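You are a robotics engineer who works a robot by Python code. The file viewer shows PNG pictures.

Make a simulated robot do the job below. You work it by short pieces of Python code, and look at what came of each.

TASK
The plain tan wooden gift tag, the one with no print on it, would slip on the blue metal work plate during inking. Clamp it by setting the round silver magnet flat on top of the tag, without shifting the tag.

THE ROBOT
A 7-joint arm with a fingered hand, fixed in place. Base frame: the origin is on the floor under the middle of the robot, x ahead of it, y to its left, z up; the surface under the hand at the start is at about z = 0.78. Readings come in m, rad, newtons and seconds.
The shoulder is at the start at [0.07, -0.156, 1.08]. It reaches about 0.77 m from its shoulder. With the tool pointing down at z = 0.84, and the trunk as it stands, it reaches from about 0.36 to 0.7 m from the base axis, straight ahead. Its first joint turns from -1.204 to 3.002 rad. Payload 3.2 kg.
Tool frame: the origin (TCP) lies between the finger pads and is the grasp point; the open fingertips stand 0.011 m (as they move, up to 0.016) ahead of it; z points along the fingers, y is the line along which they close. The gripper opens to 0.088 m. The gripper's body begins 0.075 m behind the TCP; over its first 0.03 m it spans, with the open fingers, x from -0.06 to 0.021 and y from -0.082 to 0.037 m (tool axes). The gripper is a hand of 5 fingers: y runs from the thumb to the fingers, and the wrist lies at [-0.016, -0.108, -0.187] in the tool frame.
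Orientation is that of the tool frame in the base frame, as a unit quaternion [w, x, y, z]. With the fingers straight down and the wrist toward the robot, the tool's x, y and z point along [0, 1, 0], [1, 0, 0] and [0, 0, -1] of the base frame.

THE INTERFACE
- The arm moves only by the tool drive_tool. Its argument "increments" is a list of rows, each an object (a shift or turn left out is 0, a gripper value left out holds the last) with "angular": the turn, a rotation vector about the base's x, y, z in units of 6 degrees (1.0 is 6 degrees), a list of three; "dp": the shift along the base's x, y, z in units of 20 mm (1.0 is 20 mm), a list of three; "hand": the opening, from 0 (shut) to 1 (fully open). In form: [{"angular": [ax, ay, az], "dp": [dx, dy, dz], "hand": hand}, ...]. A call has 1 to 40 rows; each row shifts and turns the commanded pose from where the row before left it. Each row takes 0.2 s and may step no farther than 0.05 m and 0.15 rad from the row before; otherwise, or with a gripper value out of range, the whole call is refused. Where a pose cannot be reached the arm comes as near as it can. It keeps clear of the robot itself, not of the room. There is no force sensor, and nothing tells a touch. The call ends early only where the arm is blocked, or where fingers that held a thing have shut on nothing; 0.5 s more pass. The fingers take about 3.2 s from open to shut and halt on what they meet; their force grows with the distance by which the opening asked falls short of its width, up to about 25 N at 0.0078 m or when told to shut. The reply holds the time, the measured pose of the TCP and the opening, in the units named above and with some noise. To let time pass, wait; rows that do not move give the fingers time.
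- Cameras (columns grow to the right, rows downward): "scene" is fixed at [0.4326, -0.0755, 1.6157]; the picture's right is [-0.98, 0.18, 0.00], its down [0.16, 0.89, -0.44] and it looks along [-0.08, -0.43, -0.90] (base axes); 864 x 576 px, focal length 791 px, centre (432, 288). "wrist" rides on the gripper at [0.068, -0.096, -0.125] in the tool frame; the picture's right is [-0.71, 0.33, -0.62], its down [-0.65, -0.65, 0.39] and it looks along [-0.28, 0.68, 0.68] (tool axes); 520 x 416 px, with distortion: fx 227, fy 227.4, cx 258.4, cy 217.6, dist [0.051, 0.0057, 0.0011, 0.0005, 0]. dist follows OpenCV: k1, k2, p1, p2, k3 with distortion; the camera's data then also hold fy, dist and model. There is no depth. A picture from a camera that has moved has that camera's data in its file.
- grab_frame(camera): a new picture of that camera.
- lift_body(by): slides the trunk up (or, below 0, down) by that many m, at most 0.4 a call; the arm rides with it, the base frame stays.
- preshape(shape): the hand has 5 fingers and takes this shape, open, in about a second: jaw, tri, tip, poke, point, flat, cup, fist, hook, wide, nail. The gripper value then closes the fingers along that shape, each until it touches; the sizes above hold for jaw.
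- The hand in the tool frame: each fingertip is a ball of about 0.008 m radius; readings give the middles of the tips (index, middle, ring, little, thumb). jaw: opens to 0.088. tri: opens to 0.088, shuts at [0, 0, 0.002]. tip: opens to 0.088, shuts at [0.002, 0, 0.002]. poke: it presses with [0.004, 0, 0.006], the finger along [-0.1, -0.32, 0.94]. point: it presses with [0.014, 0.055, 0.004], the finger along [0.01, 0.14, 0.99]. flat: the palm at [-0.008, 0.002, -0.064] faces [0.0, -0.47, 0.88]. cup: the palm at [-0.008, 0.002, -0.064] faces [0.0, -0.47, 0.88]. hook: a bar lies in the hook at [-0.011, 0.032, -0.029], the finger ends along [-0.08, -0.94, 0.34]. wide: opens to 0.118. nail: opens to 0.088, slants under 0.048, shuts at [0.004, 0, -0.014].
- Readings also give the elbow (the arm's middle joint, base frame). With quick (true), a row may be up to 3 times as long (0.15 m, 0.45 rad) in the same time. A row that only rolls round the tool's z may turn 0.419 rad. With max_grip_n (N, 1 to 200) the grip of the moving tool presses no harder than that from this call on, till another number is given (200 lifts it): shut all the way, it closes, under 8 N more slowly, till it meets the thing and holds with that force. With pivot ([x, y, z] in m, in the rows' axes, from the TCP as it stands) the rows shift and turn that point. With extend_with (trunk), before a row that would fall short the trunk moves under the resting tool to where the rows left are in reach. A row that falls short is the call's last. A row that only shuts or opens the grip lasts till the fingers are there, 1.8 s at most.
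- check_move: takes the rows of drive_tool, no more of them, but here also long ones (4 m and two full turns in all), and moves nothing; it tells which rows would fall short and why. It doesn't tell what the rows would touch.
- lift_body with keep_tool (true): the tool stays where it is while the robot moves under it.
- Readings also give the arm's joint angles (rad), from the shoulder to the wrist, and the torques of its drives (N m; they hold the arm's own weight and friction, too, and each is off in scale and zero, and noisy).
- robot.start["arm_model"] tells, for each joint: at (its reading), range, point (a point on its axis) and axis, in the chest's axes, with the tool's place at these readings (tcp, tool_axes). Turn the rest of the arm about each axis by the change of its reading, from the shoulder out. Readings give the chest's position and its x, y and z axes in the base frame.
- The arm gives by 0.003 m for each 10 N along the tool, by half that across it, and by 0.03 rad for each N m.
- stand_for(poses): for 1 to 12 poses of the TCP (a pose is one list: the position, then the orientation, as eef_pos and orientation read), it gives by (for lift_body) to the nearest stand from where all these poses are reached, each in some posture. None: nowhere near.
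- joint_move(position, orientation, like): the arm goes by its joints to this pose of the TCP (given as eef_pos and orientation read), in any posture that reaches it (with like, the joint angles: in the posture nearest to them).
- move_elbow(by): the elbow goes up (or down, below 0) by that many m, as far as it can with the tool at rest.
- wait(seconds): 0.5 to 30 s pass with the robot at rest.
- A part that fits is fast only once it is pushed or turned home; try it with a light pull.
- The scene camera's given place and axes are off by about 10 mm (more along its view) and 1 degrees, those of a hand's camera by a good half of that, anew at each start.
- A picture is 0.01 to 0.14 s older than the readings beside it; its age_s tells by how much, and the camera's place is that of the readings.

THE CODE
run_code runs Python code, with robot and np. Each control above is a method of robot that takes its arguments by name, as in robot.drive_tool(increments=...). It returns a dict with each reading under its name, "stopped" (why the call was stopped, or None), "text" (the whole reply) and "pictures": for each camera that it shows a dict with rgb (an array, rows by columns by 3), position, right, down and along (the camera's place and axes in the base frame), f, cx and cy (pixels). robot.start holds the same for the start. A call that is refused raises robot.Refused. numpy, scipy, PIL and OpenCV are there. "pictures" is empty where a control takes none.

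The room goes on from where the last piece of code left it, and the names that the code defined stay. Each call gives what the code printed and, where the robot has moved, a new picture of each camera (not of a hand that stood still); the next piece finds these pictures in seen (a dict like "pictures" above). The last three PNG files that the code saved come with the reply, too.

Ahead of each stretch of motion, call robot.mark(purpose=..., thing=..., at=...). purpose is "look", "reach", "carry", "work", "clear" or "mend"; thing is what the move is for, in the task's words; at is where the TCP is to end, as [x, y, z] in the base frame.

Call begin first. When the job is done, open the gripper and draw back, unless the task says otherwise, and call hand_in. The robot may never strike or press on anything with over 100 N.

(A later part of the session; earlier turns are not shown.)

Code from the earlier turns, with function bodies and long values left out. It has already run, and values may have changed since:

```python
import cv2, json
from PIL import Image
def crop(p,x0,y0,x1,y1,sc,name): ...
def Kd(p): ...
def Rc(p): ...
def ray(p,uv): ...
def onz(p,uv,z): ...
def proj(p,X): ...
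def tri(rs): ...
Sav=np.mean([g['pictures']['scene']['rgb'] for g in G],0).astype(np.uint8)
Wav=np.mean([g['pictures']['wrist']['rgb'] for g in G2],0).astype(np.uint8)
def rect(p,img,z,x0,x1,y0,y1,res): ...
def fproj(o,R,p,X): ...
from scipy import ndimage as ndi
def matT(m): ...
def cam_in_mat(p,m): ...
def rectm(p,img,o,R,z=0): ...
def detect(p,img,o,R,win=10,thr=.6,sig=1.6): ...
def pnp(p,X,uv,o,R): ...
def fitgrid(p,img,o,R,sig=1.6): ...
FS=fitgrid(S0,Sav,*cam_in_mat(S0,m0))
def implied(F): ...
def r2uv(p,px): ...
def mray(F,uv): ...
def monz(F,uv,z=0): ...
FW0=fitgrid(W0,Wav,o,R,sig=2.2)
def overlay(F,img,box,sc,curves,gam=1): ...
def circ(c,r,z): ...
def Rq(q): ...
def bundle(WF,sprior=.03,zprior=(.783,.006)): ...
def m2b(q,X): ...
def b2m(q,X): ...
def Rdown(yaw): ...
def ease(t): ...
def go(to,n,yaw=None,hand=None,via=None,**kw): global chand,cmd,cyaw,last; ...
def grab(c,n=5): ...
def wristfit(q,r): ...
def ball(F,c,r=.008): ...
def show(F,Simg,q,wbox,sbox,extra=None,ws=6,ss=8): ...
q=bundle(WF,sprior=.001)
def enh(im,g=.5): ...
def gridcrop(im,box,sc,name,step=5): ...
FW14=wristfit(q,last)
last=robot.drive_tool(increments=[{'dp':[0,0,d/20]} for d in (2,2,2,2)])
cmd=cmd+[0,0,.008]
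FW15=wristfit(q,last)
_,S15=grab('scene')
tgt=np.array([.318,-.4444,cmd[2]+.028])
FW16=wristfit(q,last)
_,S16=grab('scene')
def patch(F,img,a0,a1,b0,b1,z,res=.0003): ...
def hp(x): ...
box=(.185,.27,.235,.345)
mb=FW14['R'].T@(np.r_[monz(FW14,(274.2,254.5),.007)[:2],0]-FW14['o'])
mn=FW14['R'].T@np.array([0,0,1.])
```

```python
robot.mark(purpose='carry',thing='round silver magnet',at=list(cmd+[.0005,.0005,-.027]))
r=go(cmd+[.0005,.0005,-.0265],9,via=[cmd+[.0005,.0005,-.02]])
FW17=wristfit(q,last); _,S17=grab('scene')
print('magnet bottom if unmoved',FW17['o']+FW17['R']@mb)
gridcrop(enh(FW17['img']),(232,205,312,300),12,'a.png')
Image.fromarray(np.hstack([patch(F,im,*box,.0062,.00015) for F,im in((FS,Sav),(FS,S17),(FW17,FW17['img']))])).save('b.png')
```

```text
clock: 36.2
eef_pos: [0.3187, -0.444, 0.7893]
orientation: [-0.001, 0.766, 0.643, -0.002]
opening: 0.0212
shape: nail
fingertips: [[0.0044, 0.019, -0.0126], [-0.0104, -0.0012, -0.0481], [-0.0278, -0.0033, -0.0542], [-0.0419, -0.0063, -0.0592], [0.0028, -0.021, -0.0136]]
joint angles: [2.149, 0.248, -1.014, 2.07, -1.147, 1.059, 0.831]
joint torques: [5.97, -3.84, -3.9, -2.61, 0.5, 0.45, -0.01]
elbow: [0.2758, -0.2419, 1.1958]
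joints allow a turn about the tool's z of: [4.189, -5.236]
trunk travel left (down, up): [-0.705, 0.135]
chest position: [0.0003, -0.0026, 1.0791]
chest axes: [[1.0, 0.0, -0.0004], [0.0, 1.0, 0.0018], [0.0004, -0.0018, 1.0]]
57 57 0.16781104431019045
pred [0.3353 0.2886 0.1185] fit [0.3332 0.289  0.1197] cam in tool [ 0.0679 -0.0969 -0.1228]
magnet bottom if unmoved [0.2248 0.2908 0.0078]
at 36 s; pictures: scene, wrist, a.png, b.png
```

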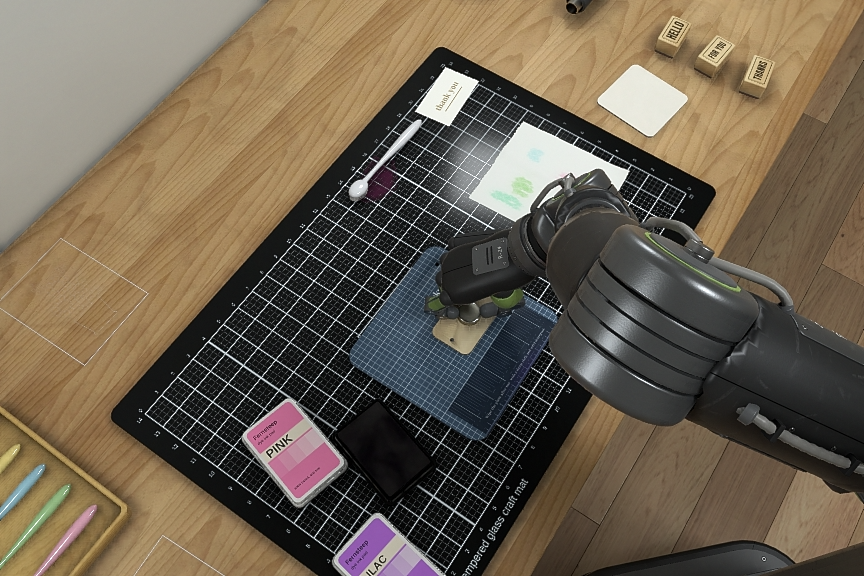

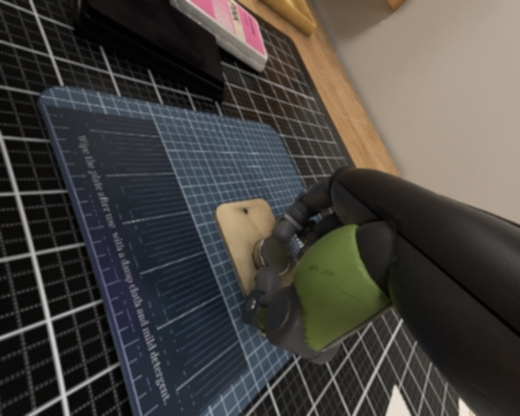

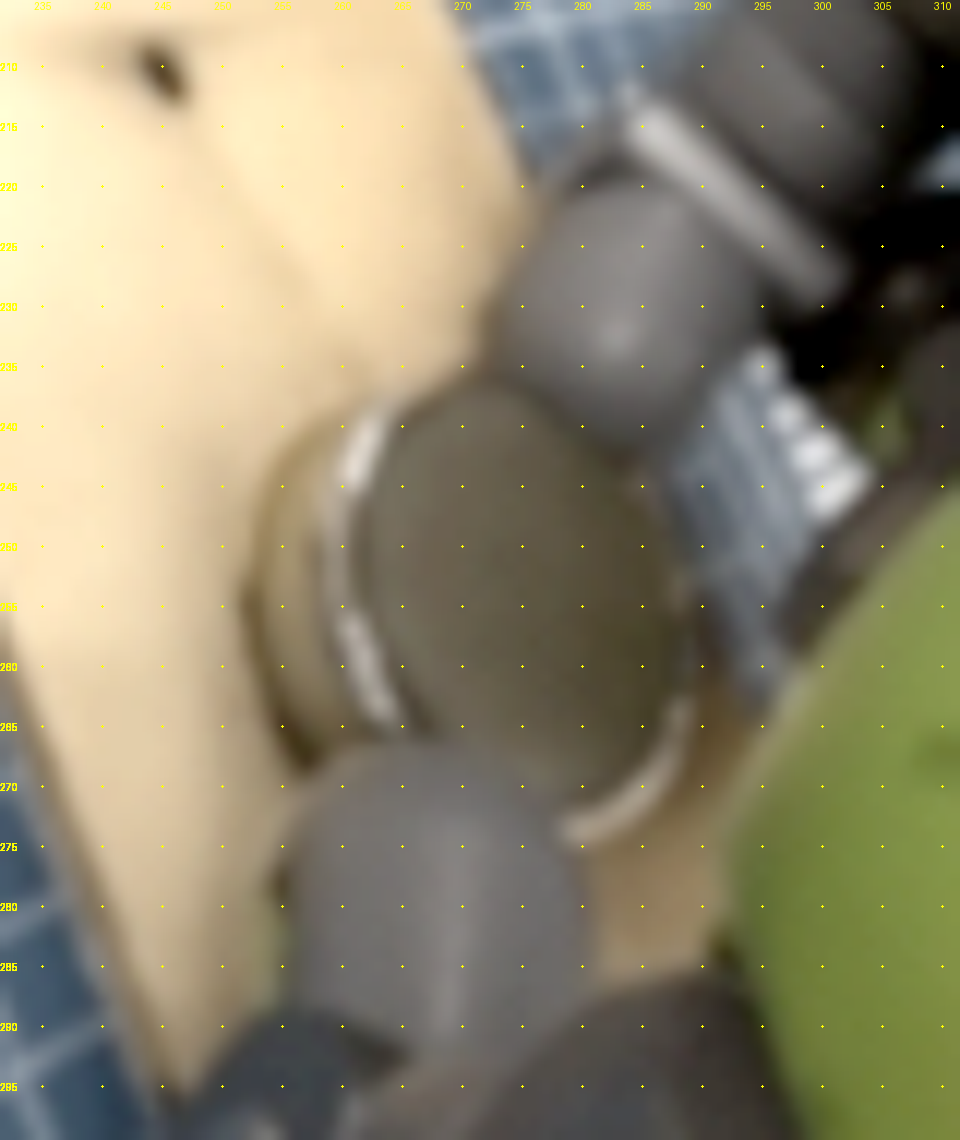

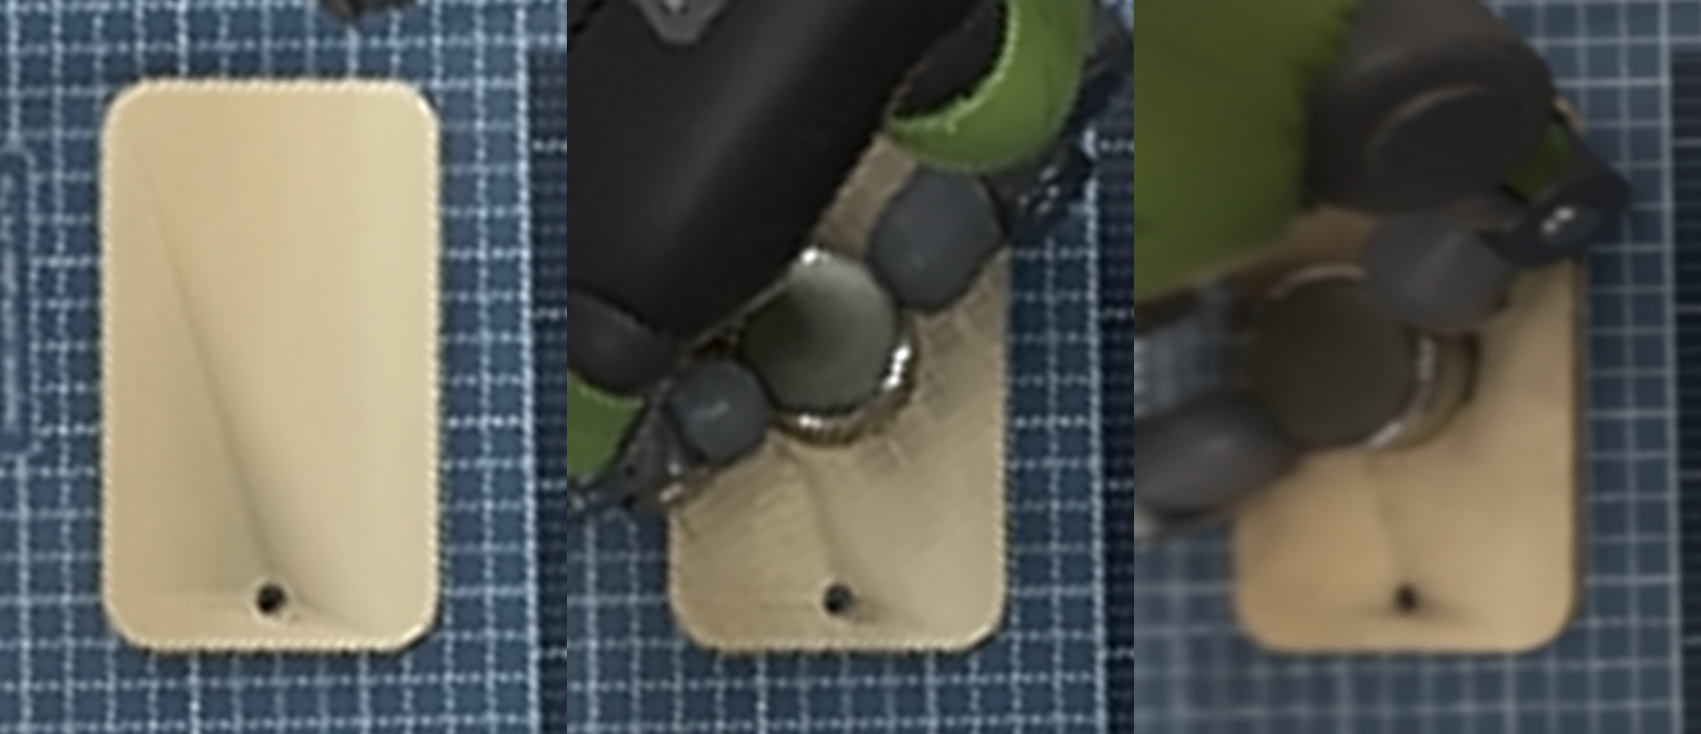

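```python
robot.mark(purpose='clear',thing='round silver magnet',at=[.305,-.444,.92])
last=robot.drive_tool(increments=[{'hand':.40}]); chand=.40
print(last['text'])
FW18=wristfit(q,last); _,S18=grab('scene')
gridcrop(enh(FW18['img']),(232,205,312,300),12,'a.png')
Image.fromarray(np.hstack([patch(F,im,*box,.0062,.00015) for F,im in((FS,Sav),(FS,S18),(FW18,FW18['img']))])).save('b.png')
```

```text
clock: 38.3
eef_pos: [0.3191, -0.4439, 0.7892]
orientation: [-0.001, 0.766, 0.643, -0.002]
opening: 0.0351
shape: nail
fingertips: [[0.003, 0.0261, -0.0131], [-0.0092, -0.0011, -0.0414], [-0.0284, -0.0041, -0.047], [-0.0424, -0.0071, -0.053], [0.0017, -0.0263, -0.0143]]
joint angles: [2.149, 0.248, -1.012, 2.068, -1.145, 1.059, 0.831]
joint torques: [5.71, -2.83, -3.54, -2.59, 0.42, 0.38, 0.0]
elbow: [0.2758, -0.2419, 1.1958]
joints allow a turn about the tool's z of: [4.189, -5.236]
trunk travel left (down, up): [-0.705, 0.135]
chest position: [0.0002, -0.0025, 1.0791]
chest axes: [[1.0, 0.0, -0.0002], [0.0, 1.0, 0.0017], [0.0002, -0.0017, 1.0]]
57 57 0.17540893237715907
pred [0.3351 0.2883 0.1183] fit [0.333  0.2887 0.1195] cam in tool [ 0.0679 -0.0969 -0.1227]
at 38 s; pictures: scene, wrist, a.png, b.png
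```

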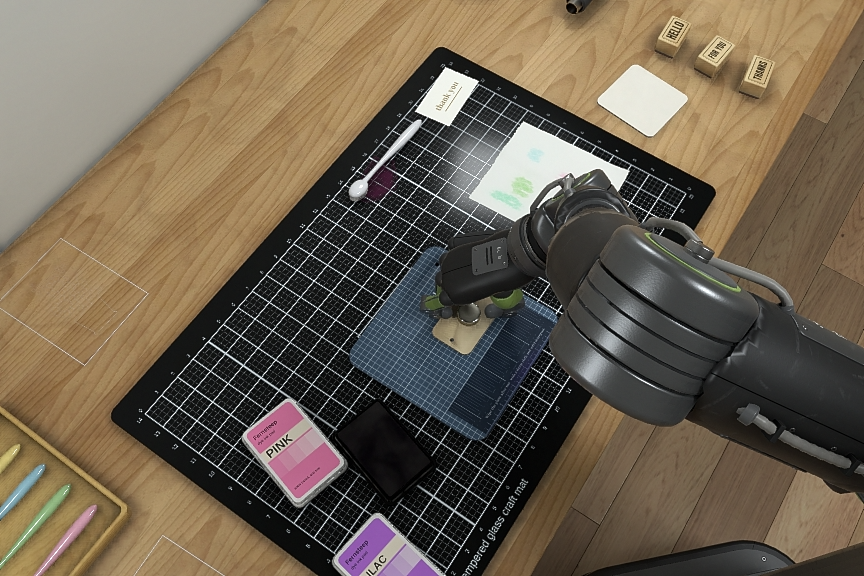

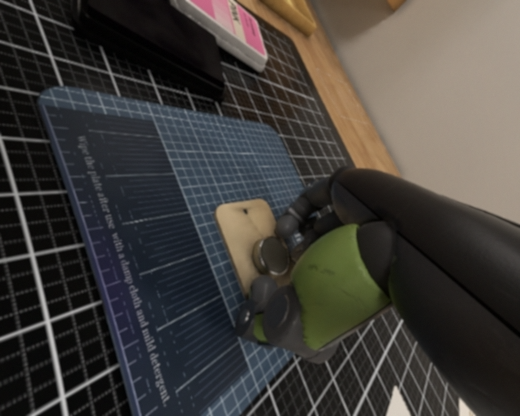

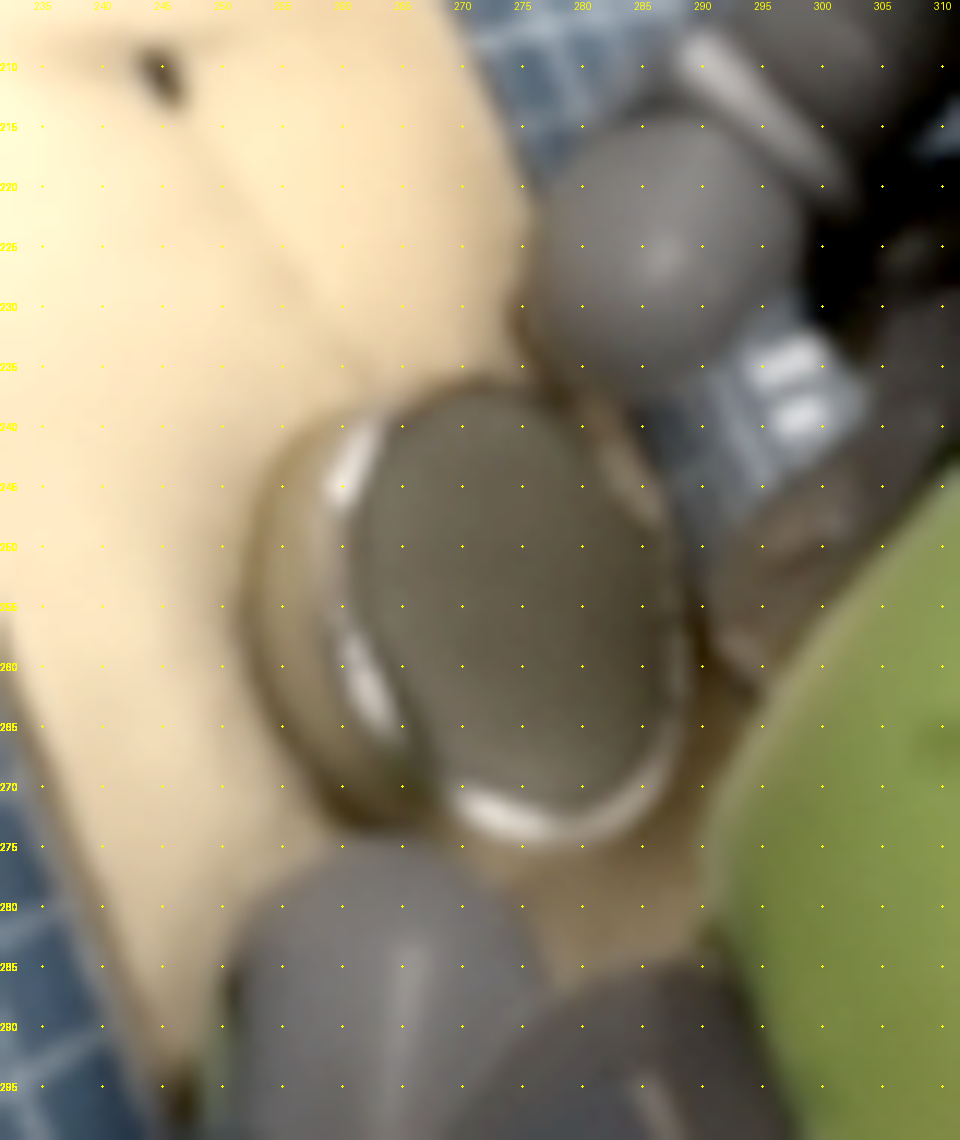

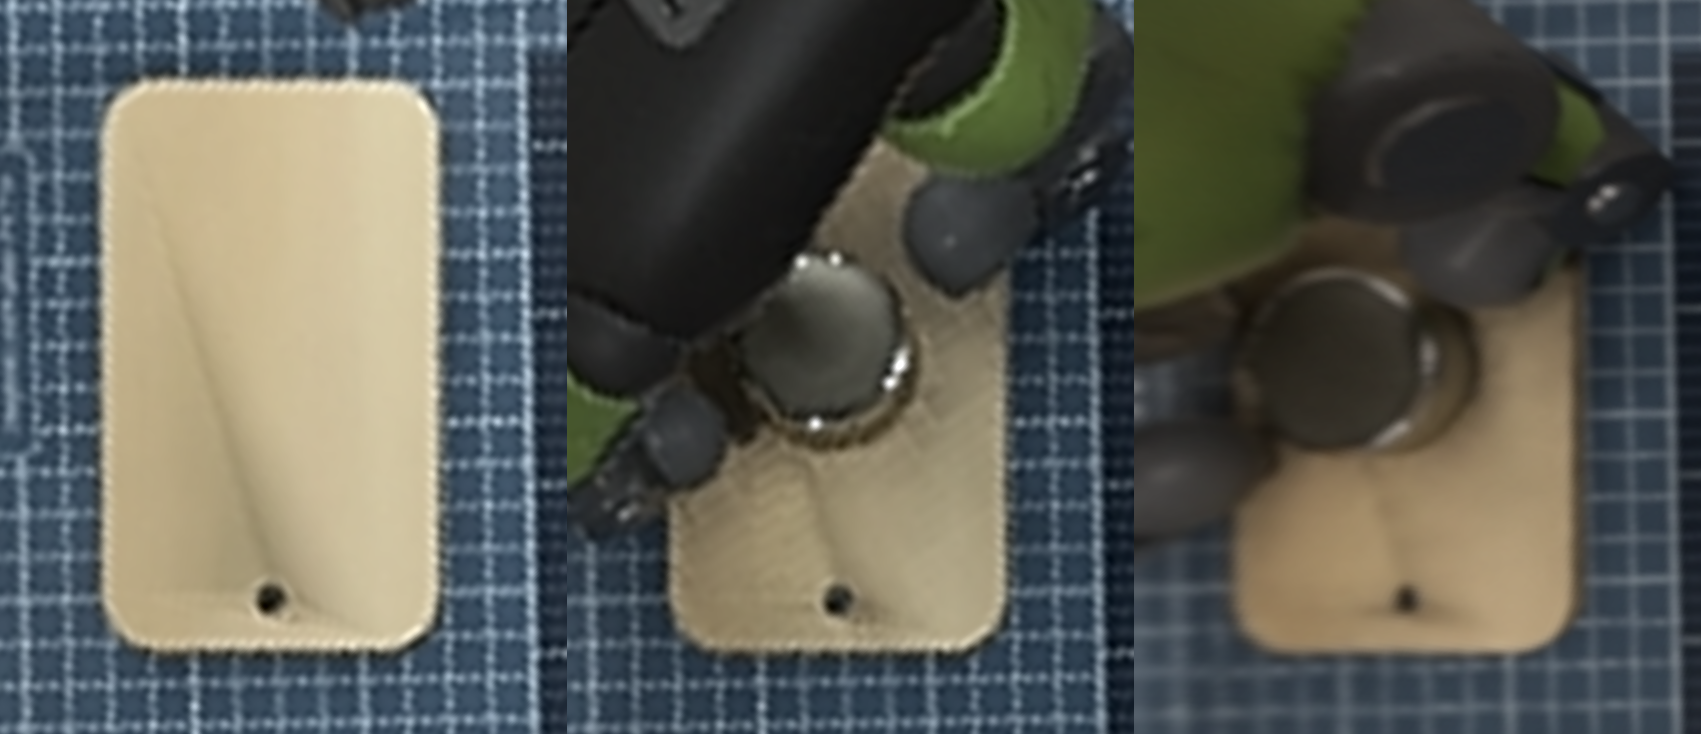

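```python
dz=[4,8,12,16,20,22,22,18,12,6]
robot.mark(purpose='clear',thing='round silver magnet',at=list(cmd+[0,0,sum(dz)/1000]))
last=robot.drive_tool(increments=[{'dp':[0,0,d/20],'hand':(.40 if i<4 else 1.0)} for i,d in enumerate(dz)])
print(last['text'])
FW19=wristfit(q,last); _,S19=grab('scene')
A_,B_,C_=[patch(F,im,*box,.0064,.00015) for F,im in((FS,Sav),(FS,S19),(FW19,FW19['img']))]
Image.fromarray(np.hstack([A_,B_,C_])).save('a.png')
for I in (A_,B_):
    m=((I[...,0].astype(int)-I[...,2])>8).astype(np.uint8); c=max(cv2.findContours(m,cv2.RETR_EXTERNAL,cv2.CHAIN_APPROX_NONE)[0],key=cv2.contourArea)
    (cx,cy),(w,h),an=cv2.minAreaRect(c); print('tag mm',np.array([cx,cy,w,h])*.15,an)
```

```text
clock: 40.7
eef_pos: [0.3183, -0.4435, 0.9277]
orientation: [0.0, 0.766, 0.643, -0.002]
opening: 0.0859
shape: nail
fingertips: [[0.0009, 0.048, -0.0019], [-0.0092, -0.0011, -0.0414], [-0.0284, -0.0041, -0.047], [-0.0424, -0.0071, -0.053], [-0.0001, -0.0531, 0.0023]]
joint angles: [2.361, -0.051, -1.321, 2.138, -1.518, 1.189, 1.194]
joint torques: [5.53, -3.28, -4.27, -4.41, 0.67, 0.32, 0.05]
elbow: [0.2492, -0.1675, 1.2524]
joints allow a turn about the tool's z of: [0.698, -4.189]
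trunk travel left (down, up): [-0.705, 0.135]
chest position: [0.0002, -0.0023, 1.0791]
chest axes: [[1.0, 0.0, -0.0002], [0.0, 1.0, 0.0014], [0.0002, -0.0014, 1.0]]
91 90 0.16173124982196768
pred [0.335  0.2879 0.2583] fit [0.3339 0.2884 0.259 ] cam in tool [ 0.0677 -0.0956 -0.1244]
tag mm [40.5 54.9 86.7 51. ] 90.0
tag mm [40.5   54.975 86.55  51.   ] 90.0
at 41 s; pictures: scene, wrist, a.png
```

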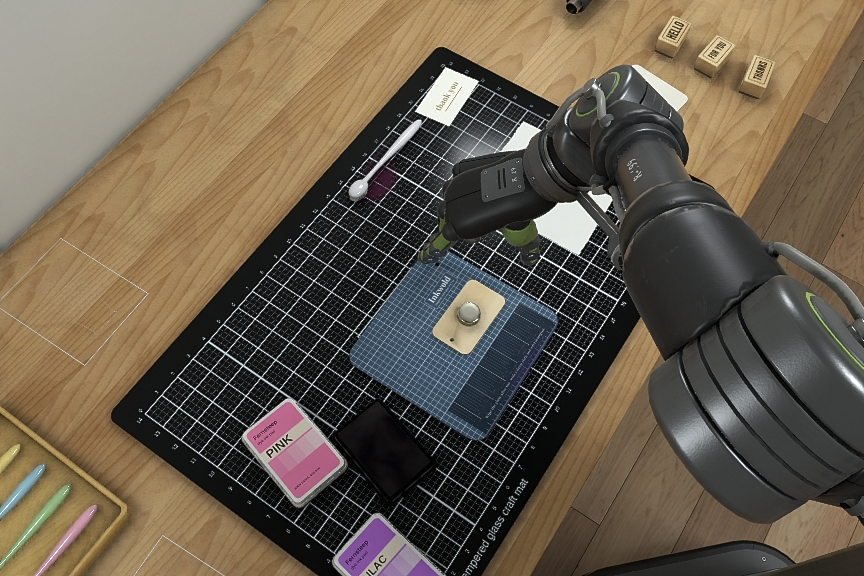

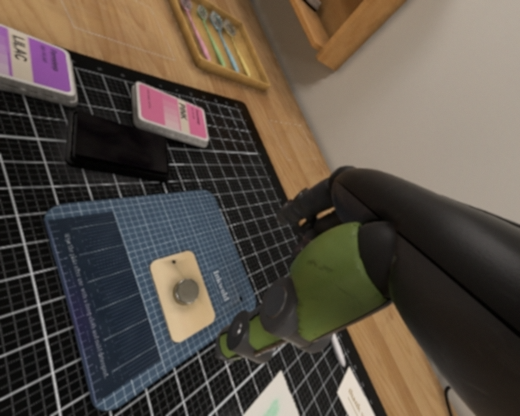

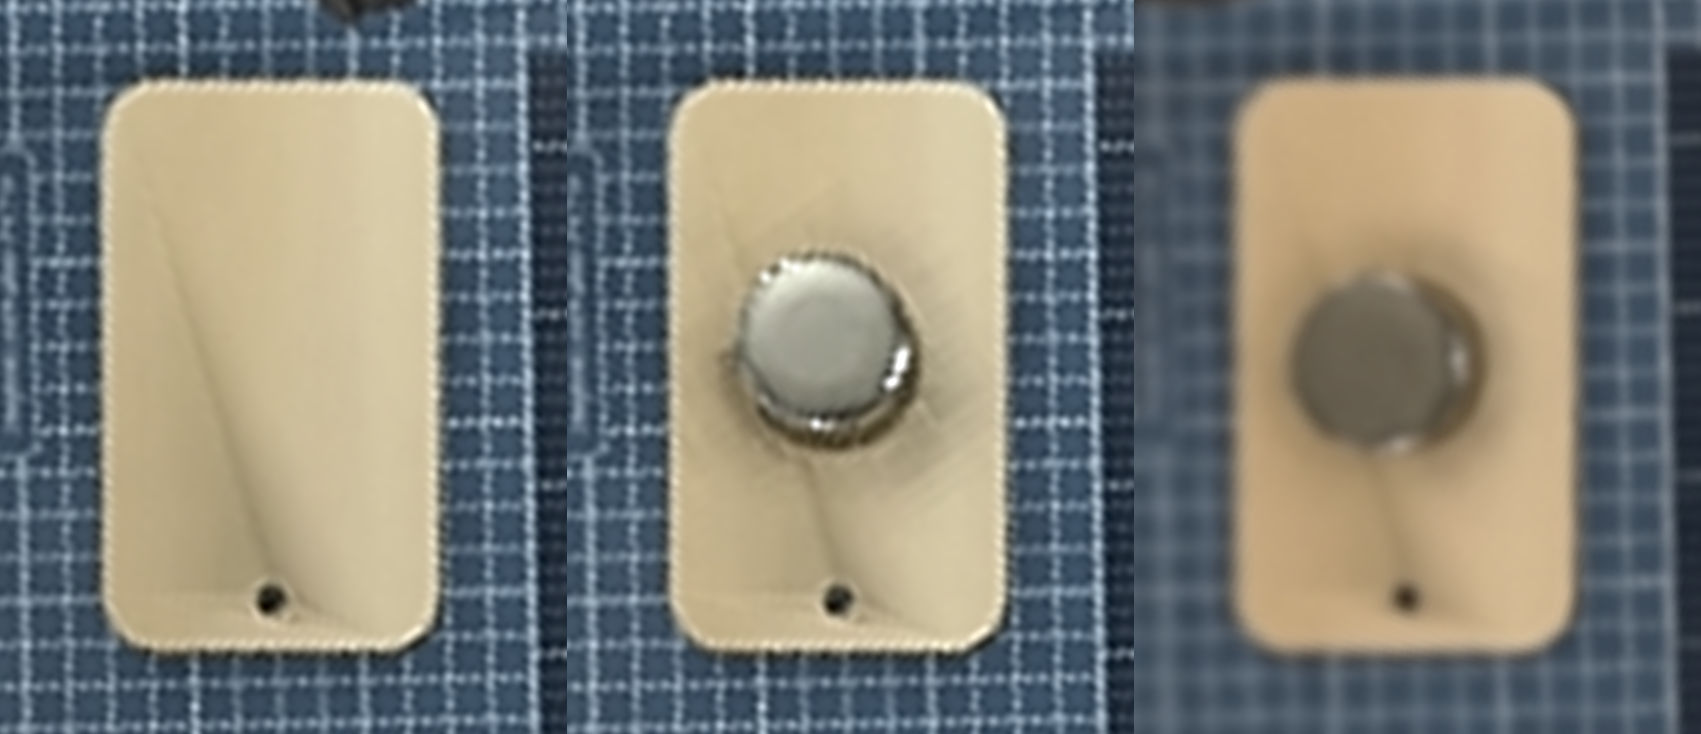

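Request:
hand_in()

```text
Handed in.
```

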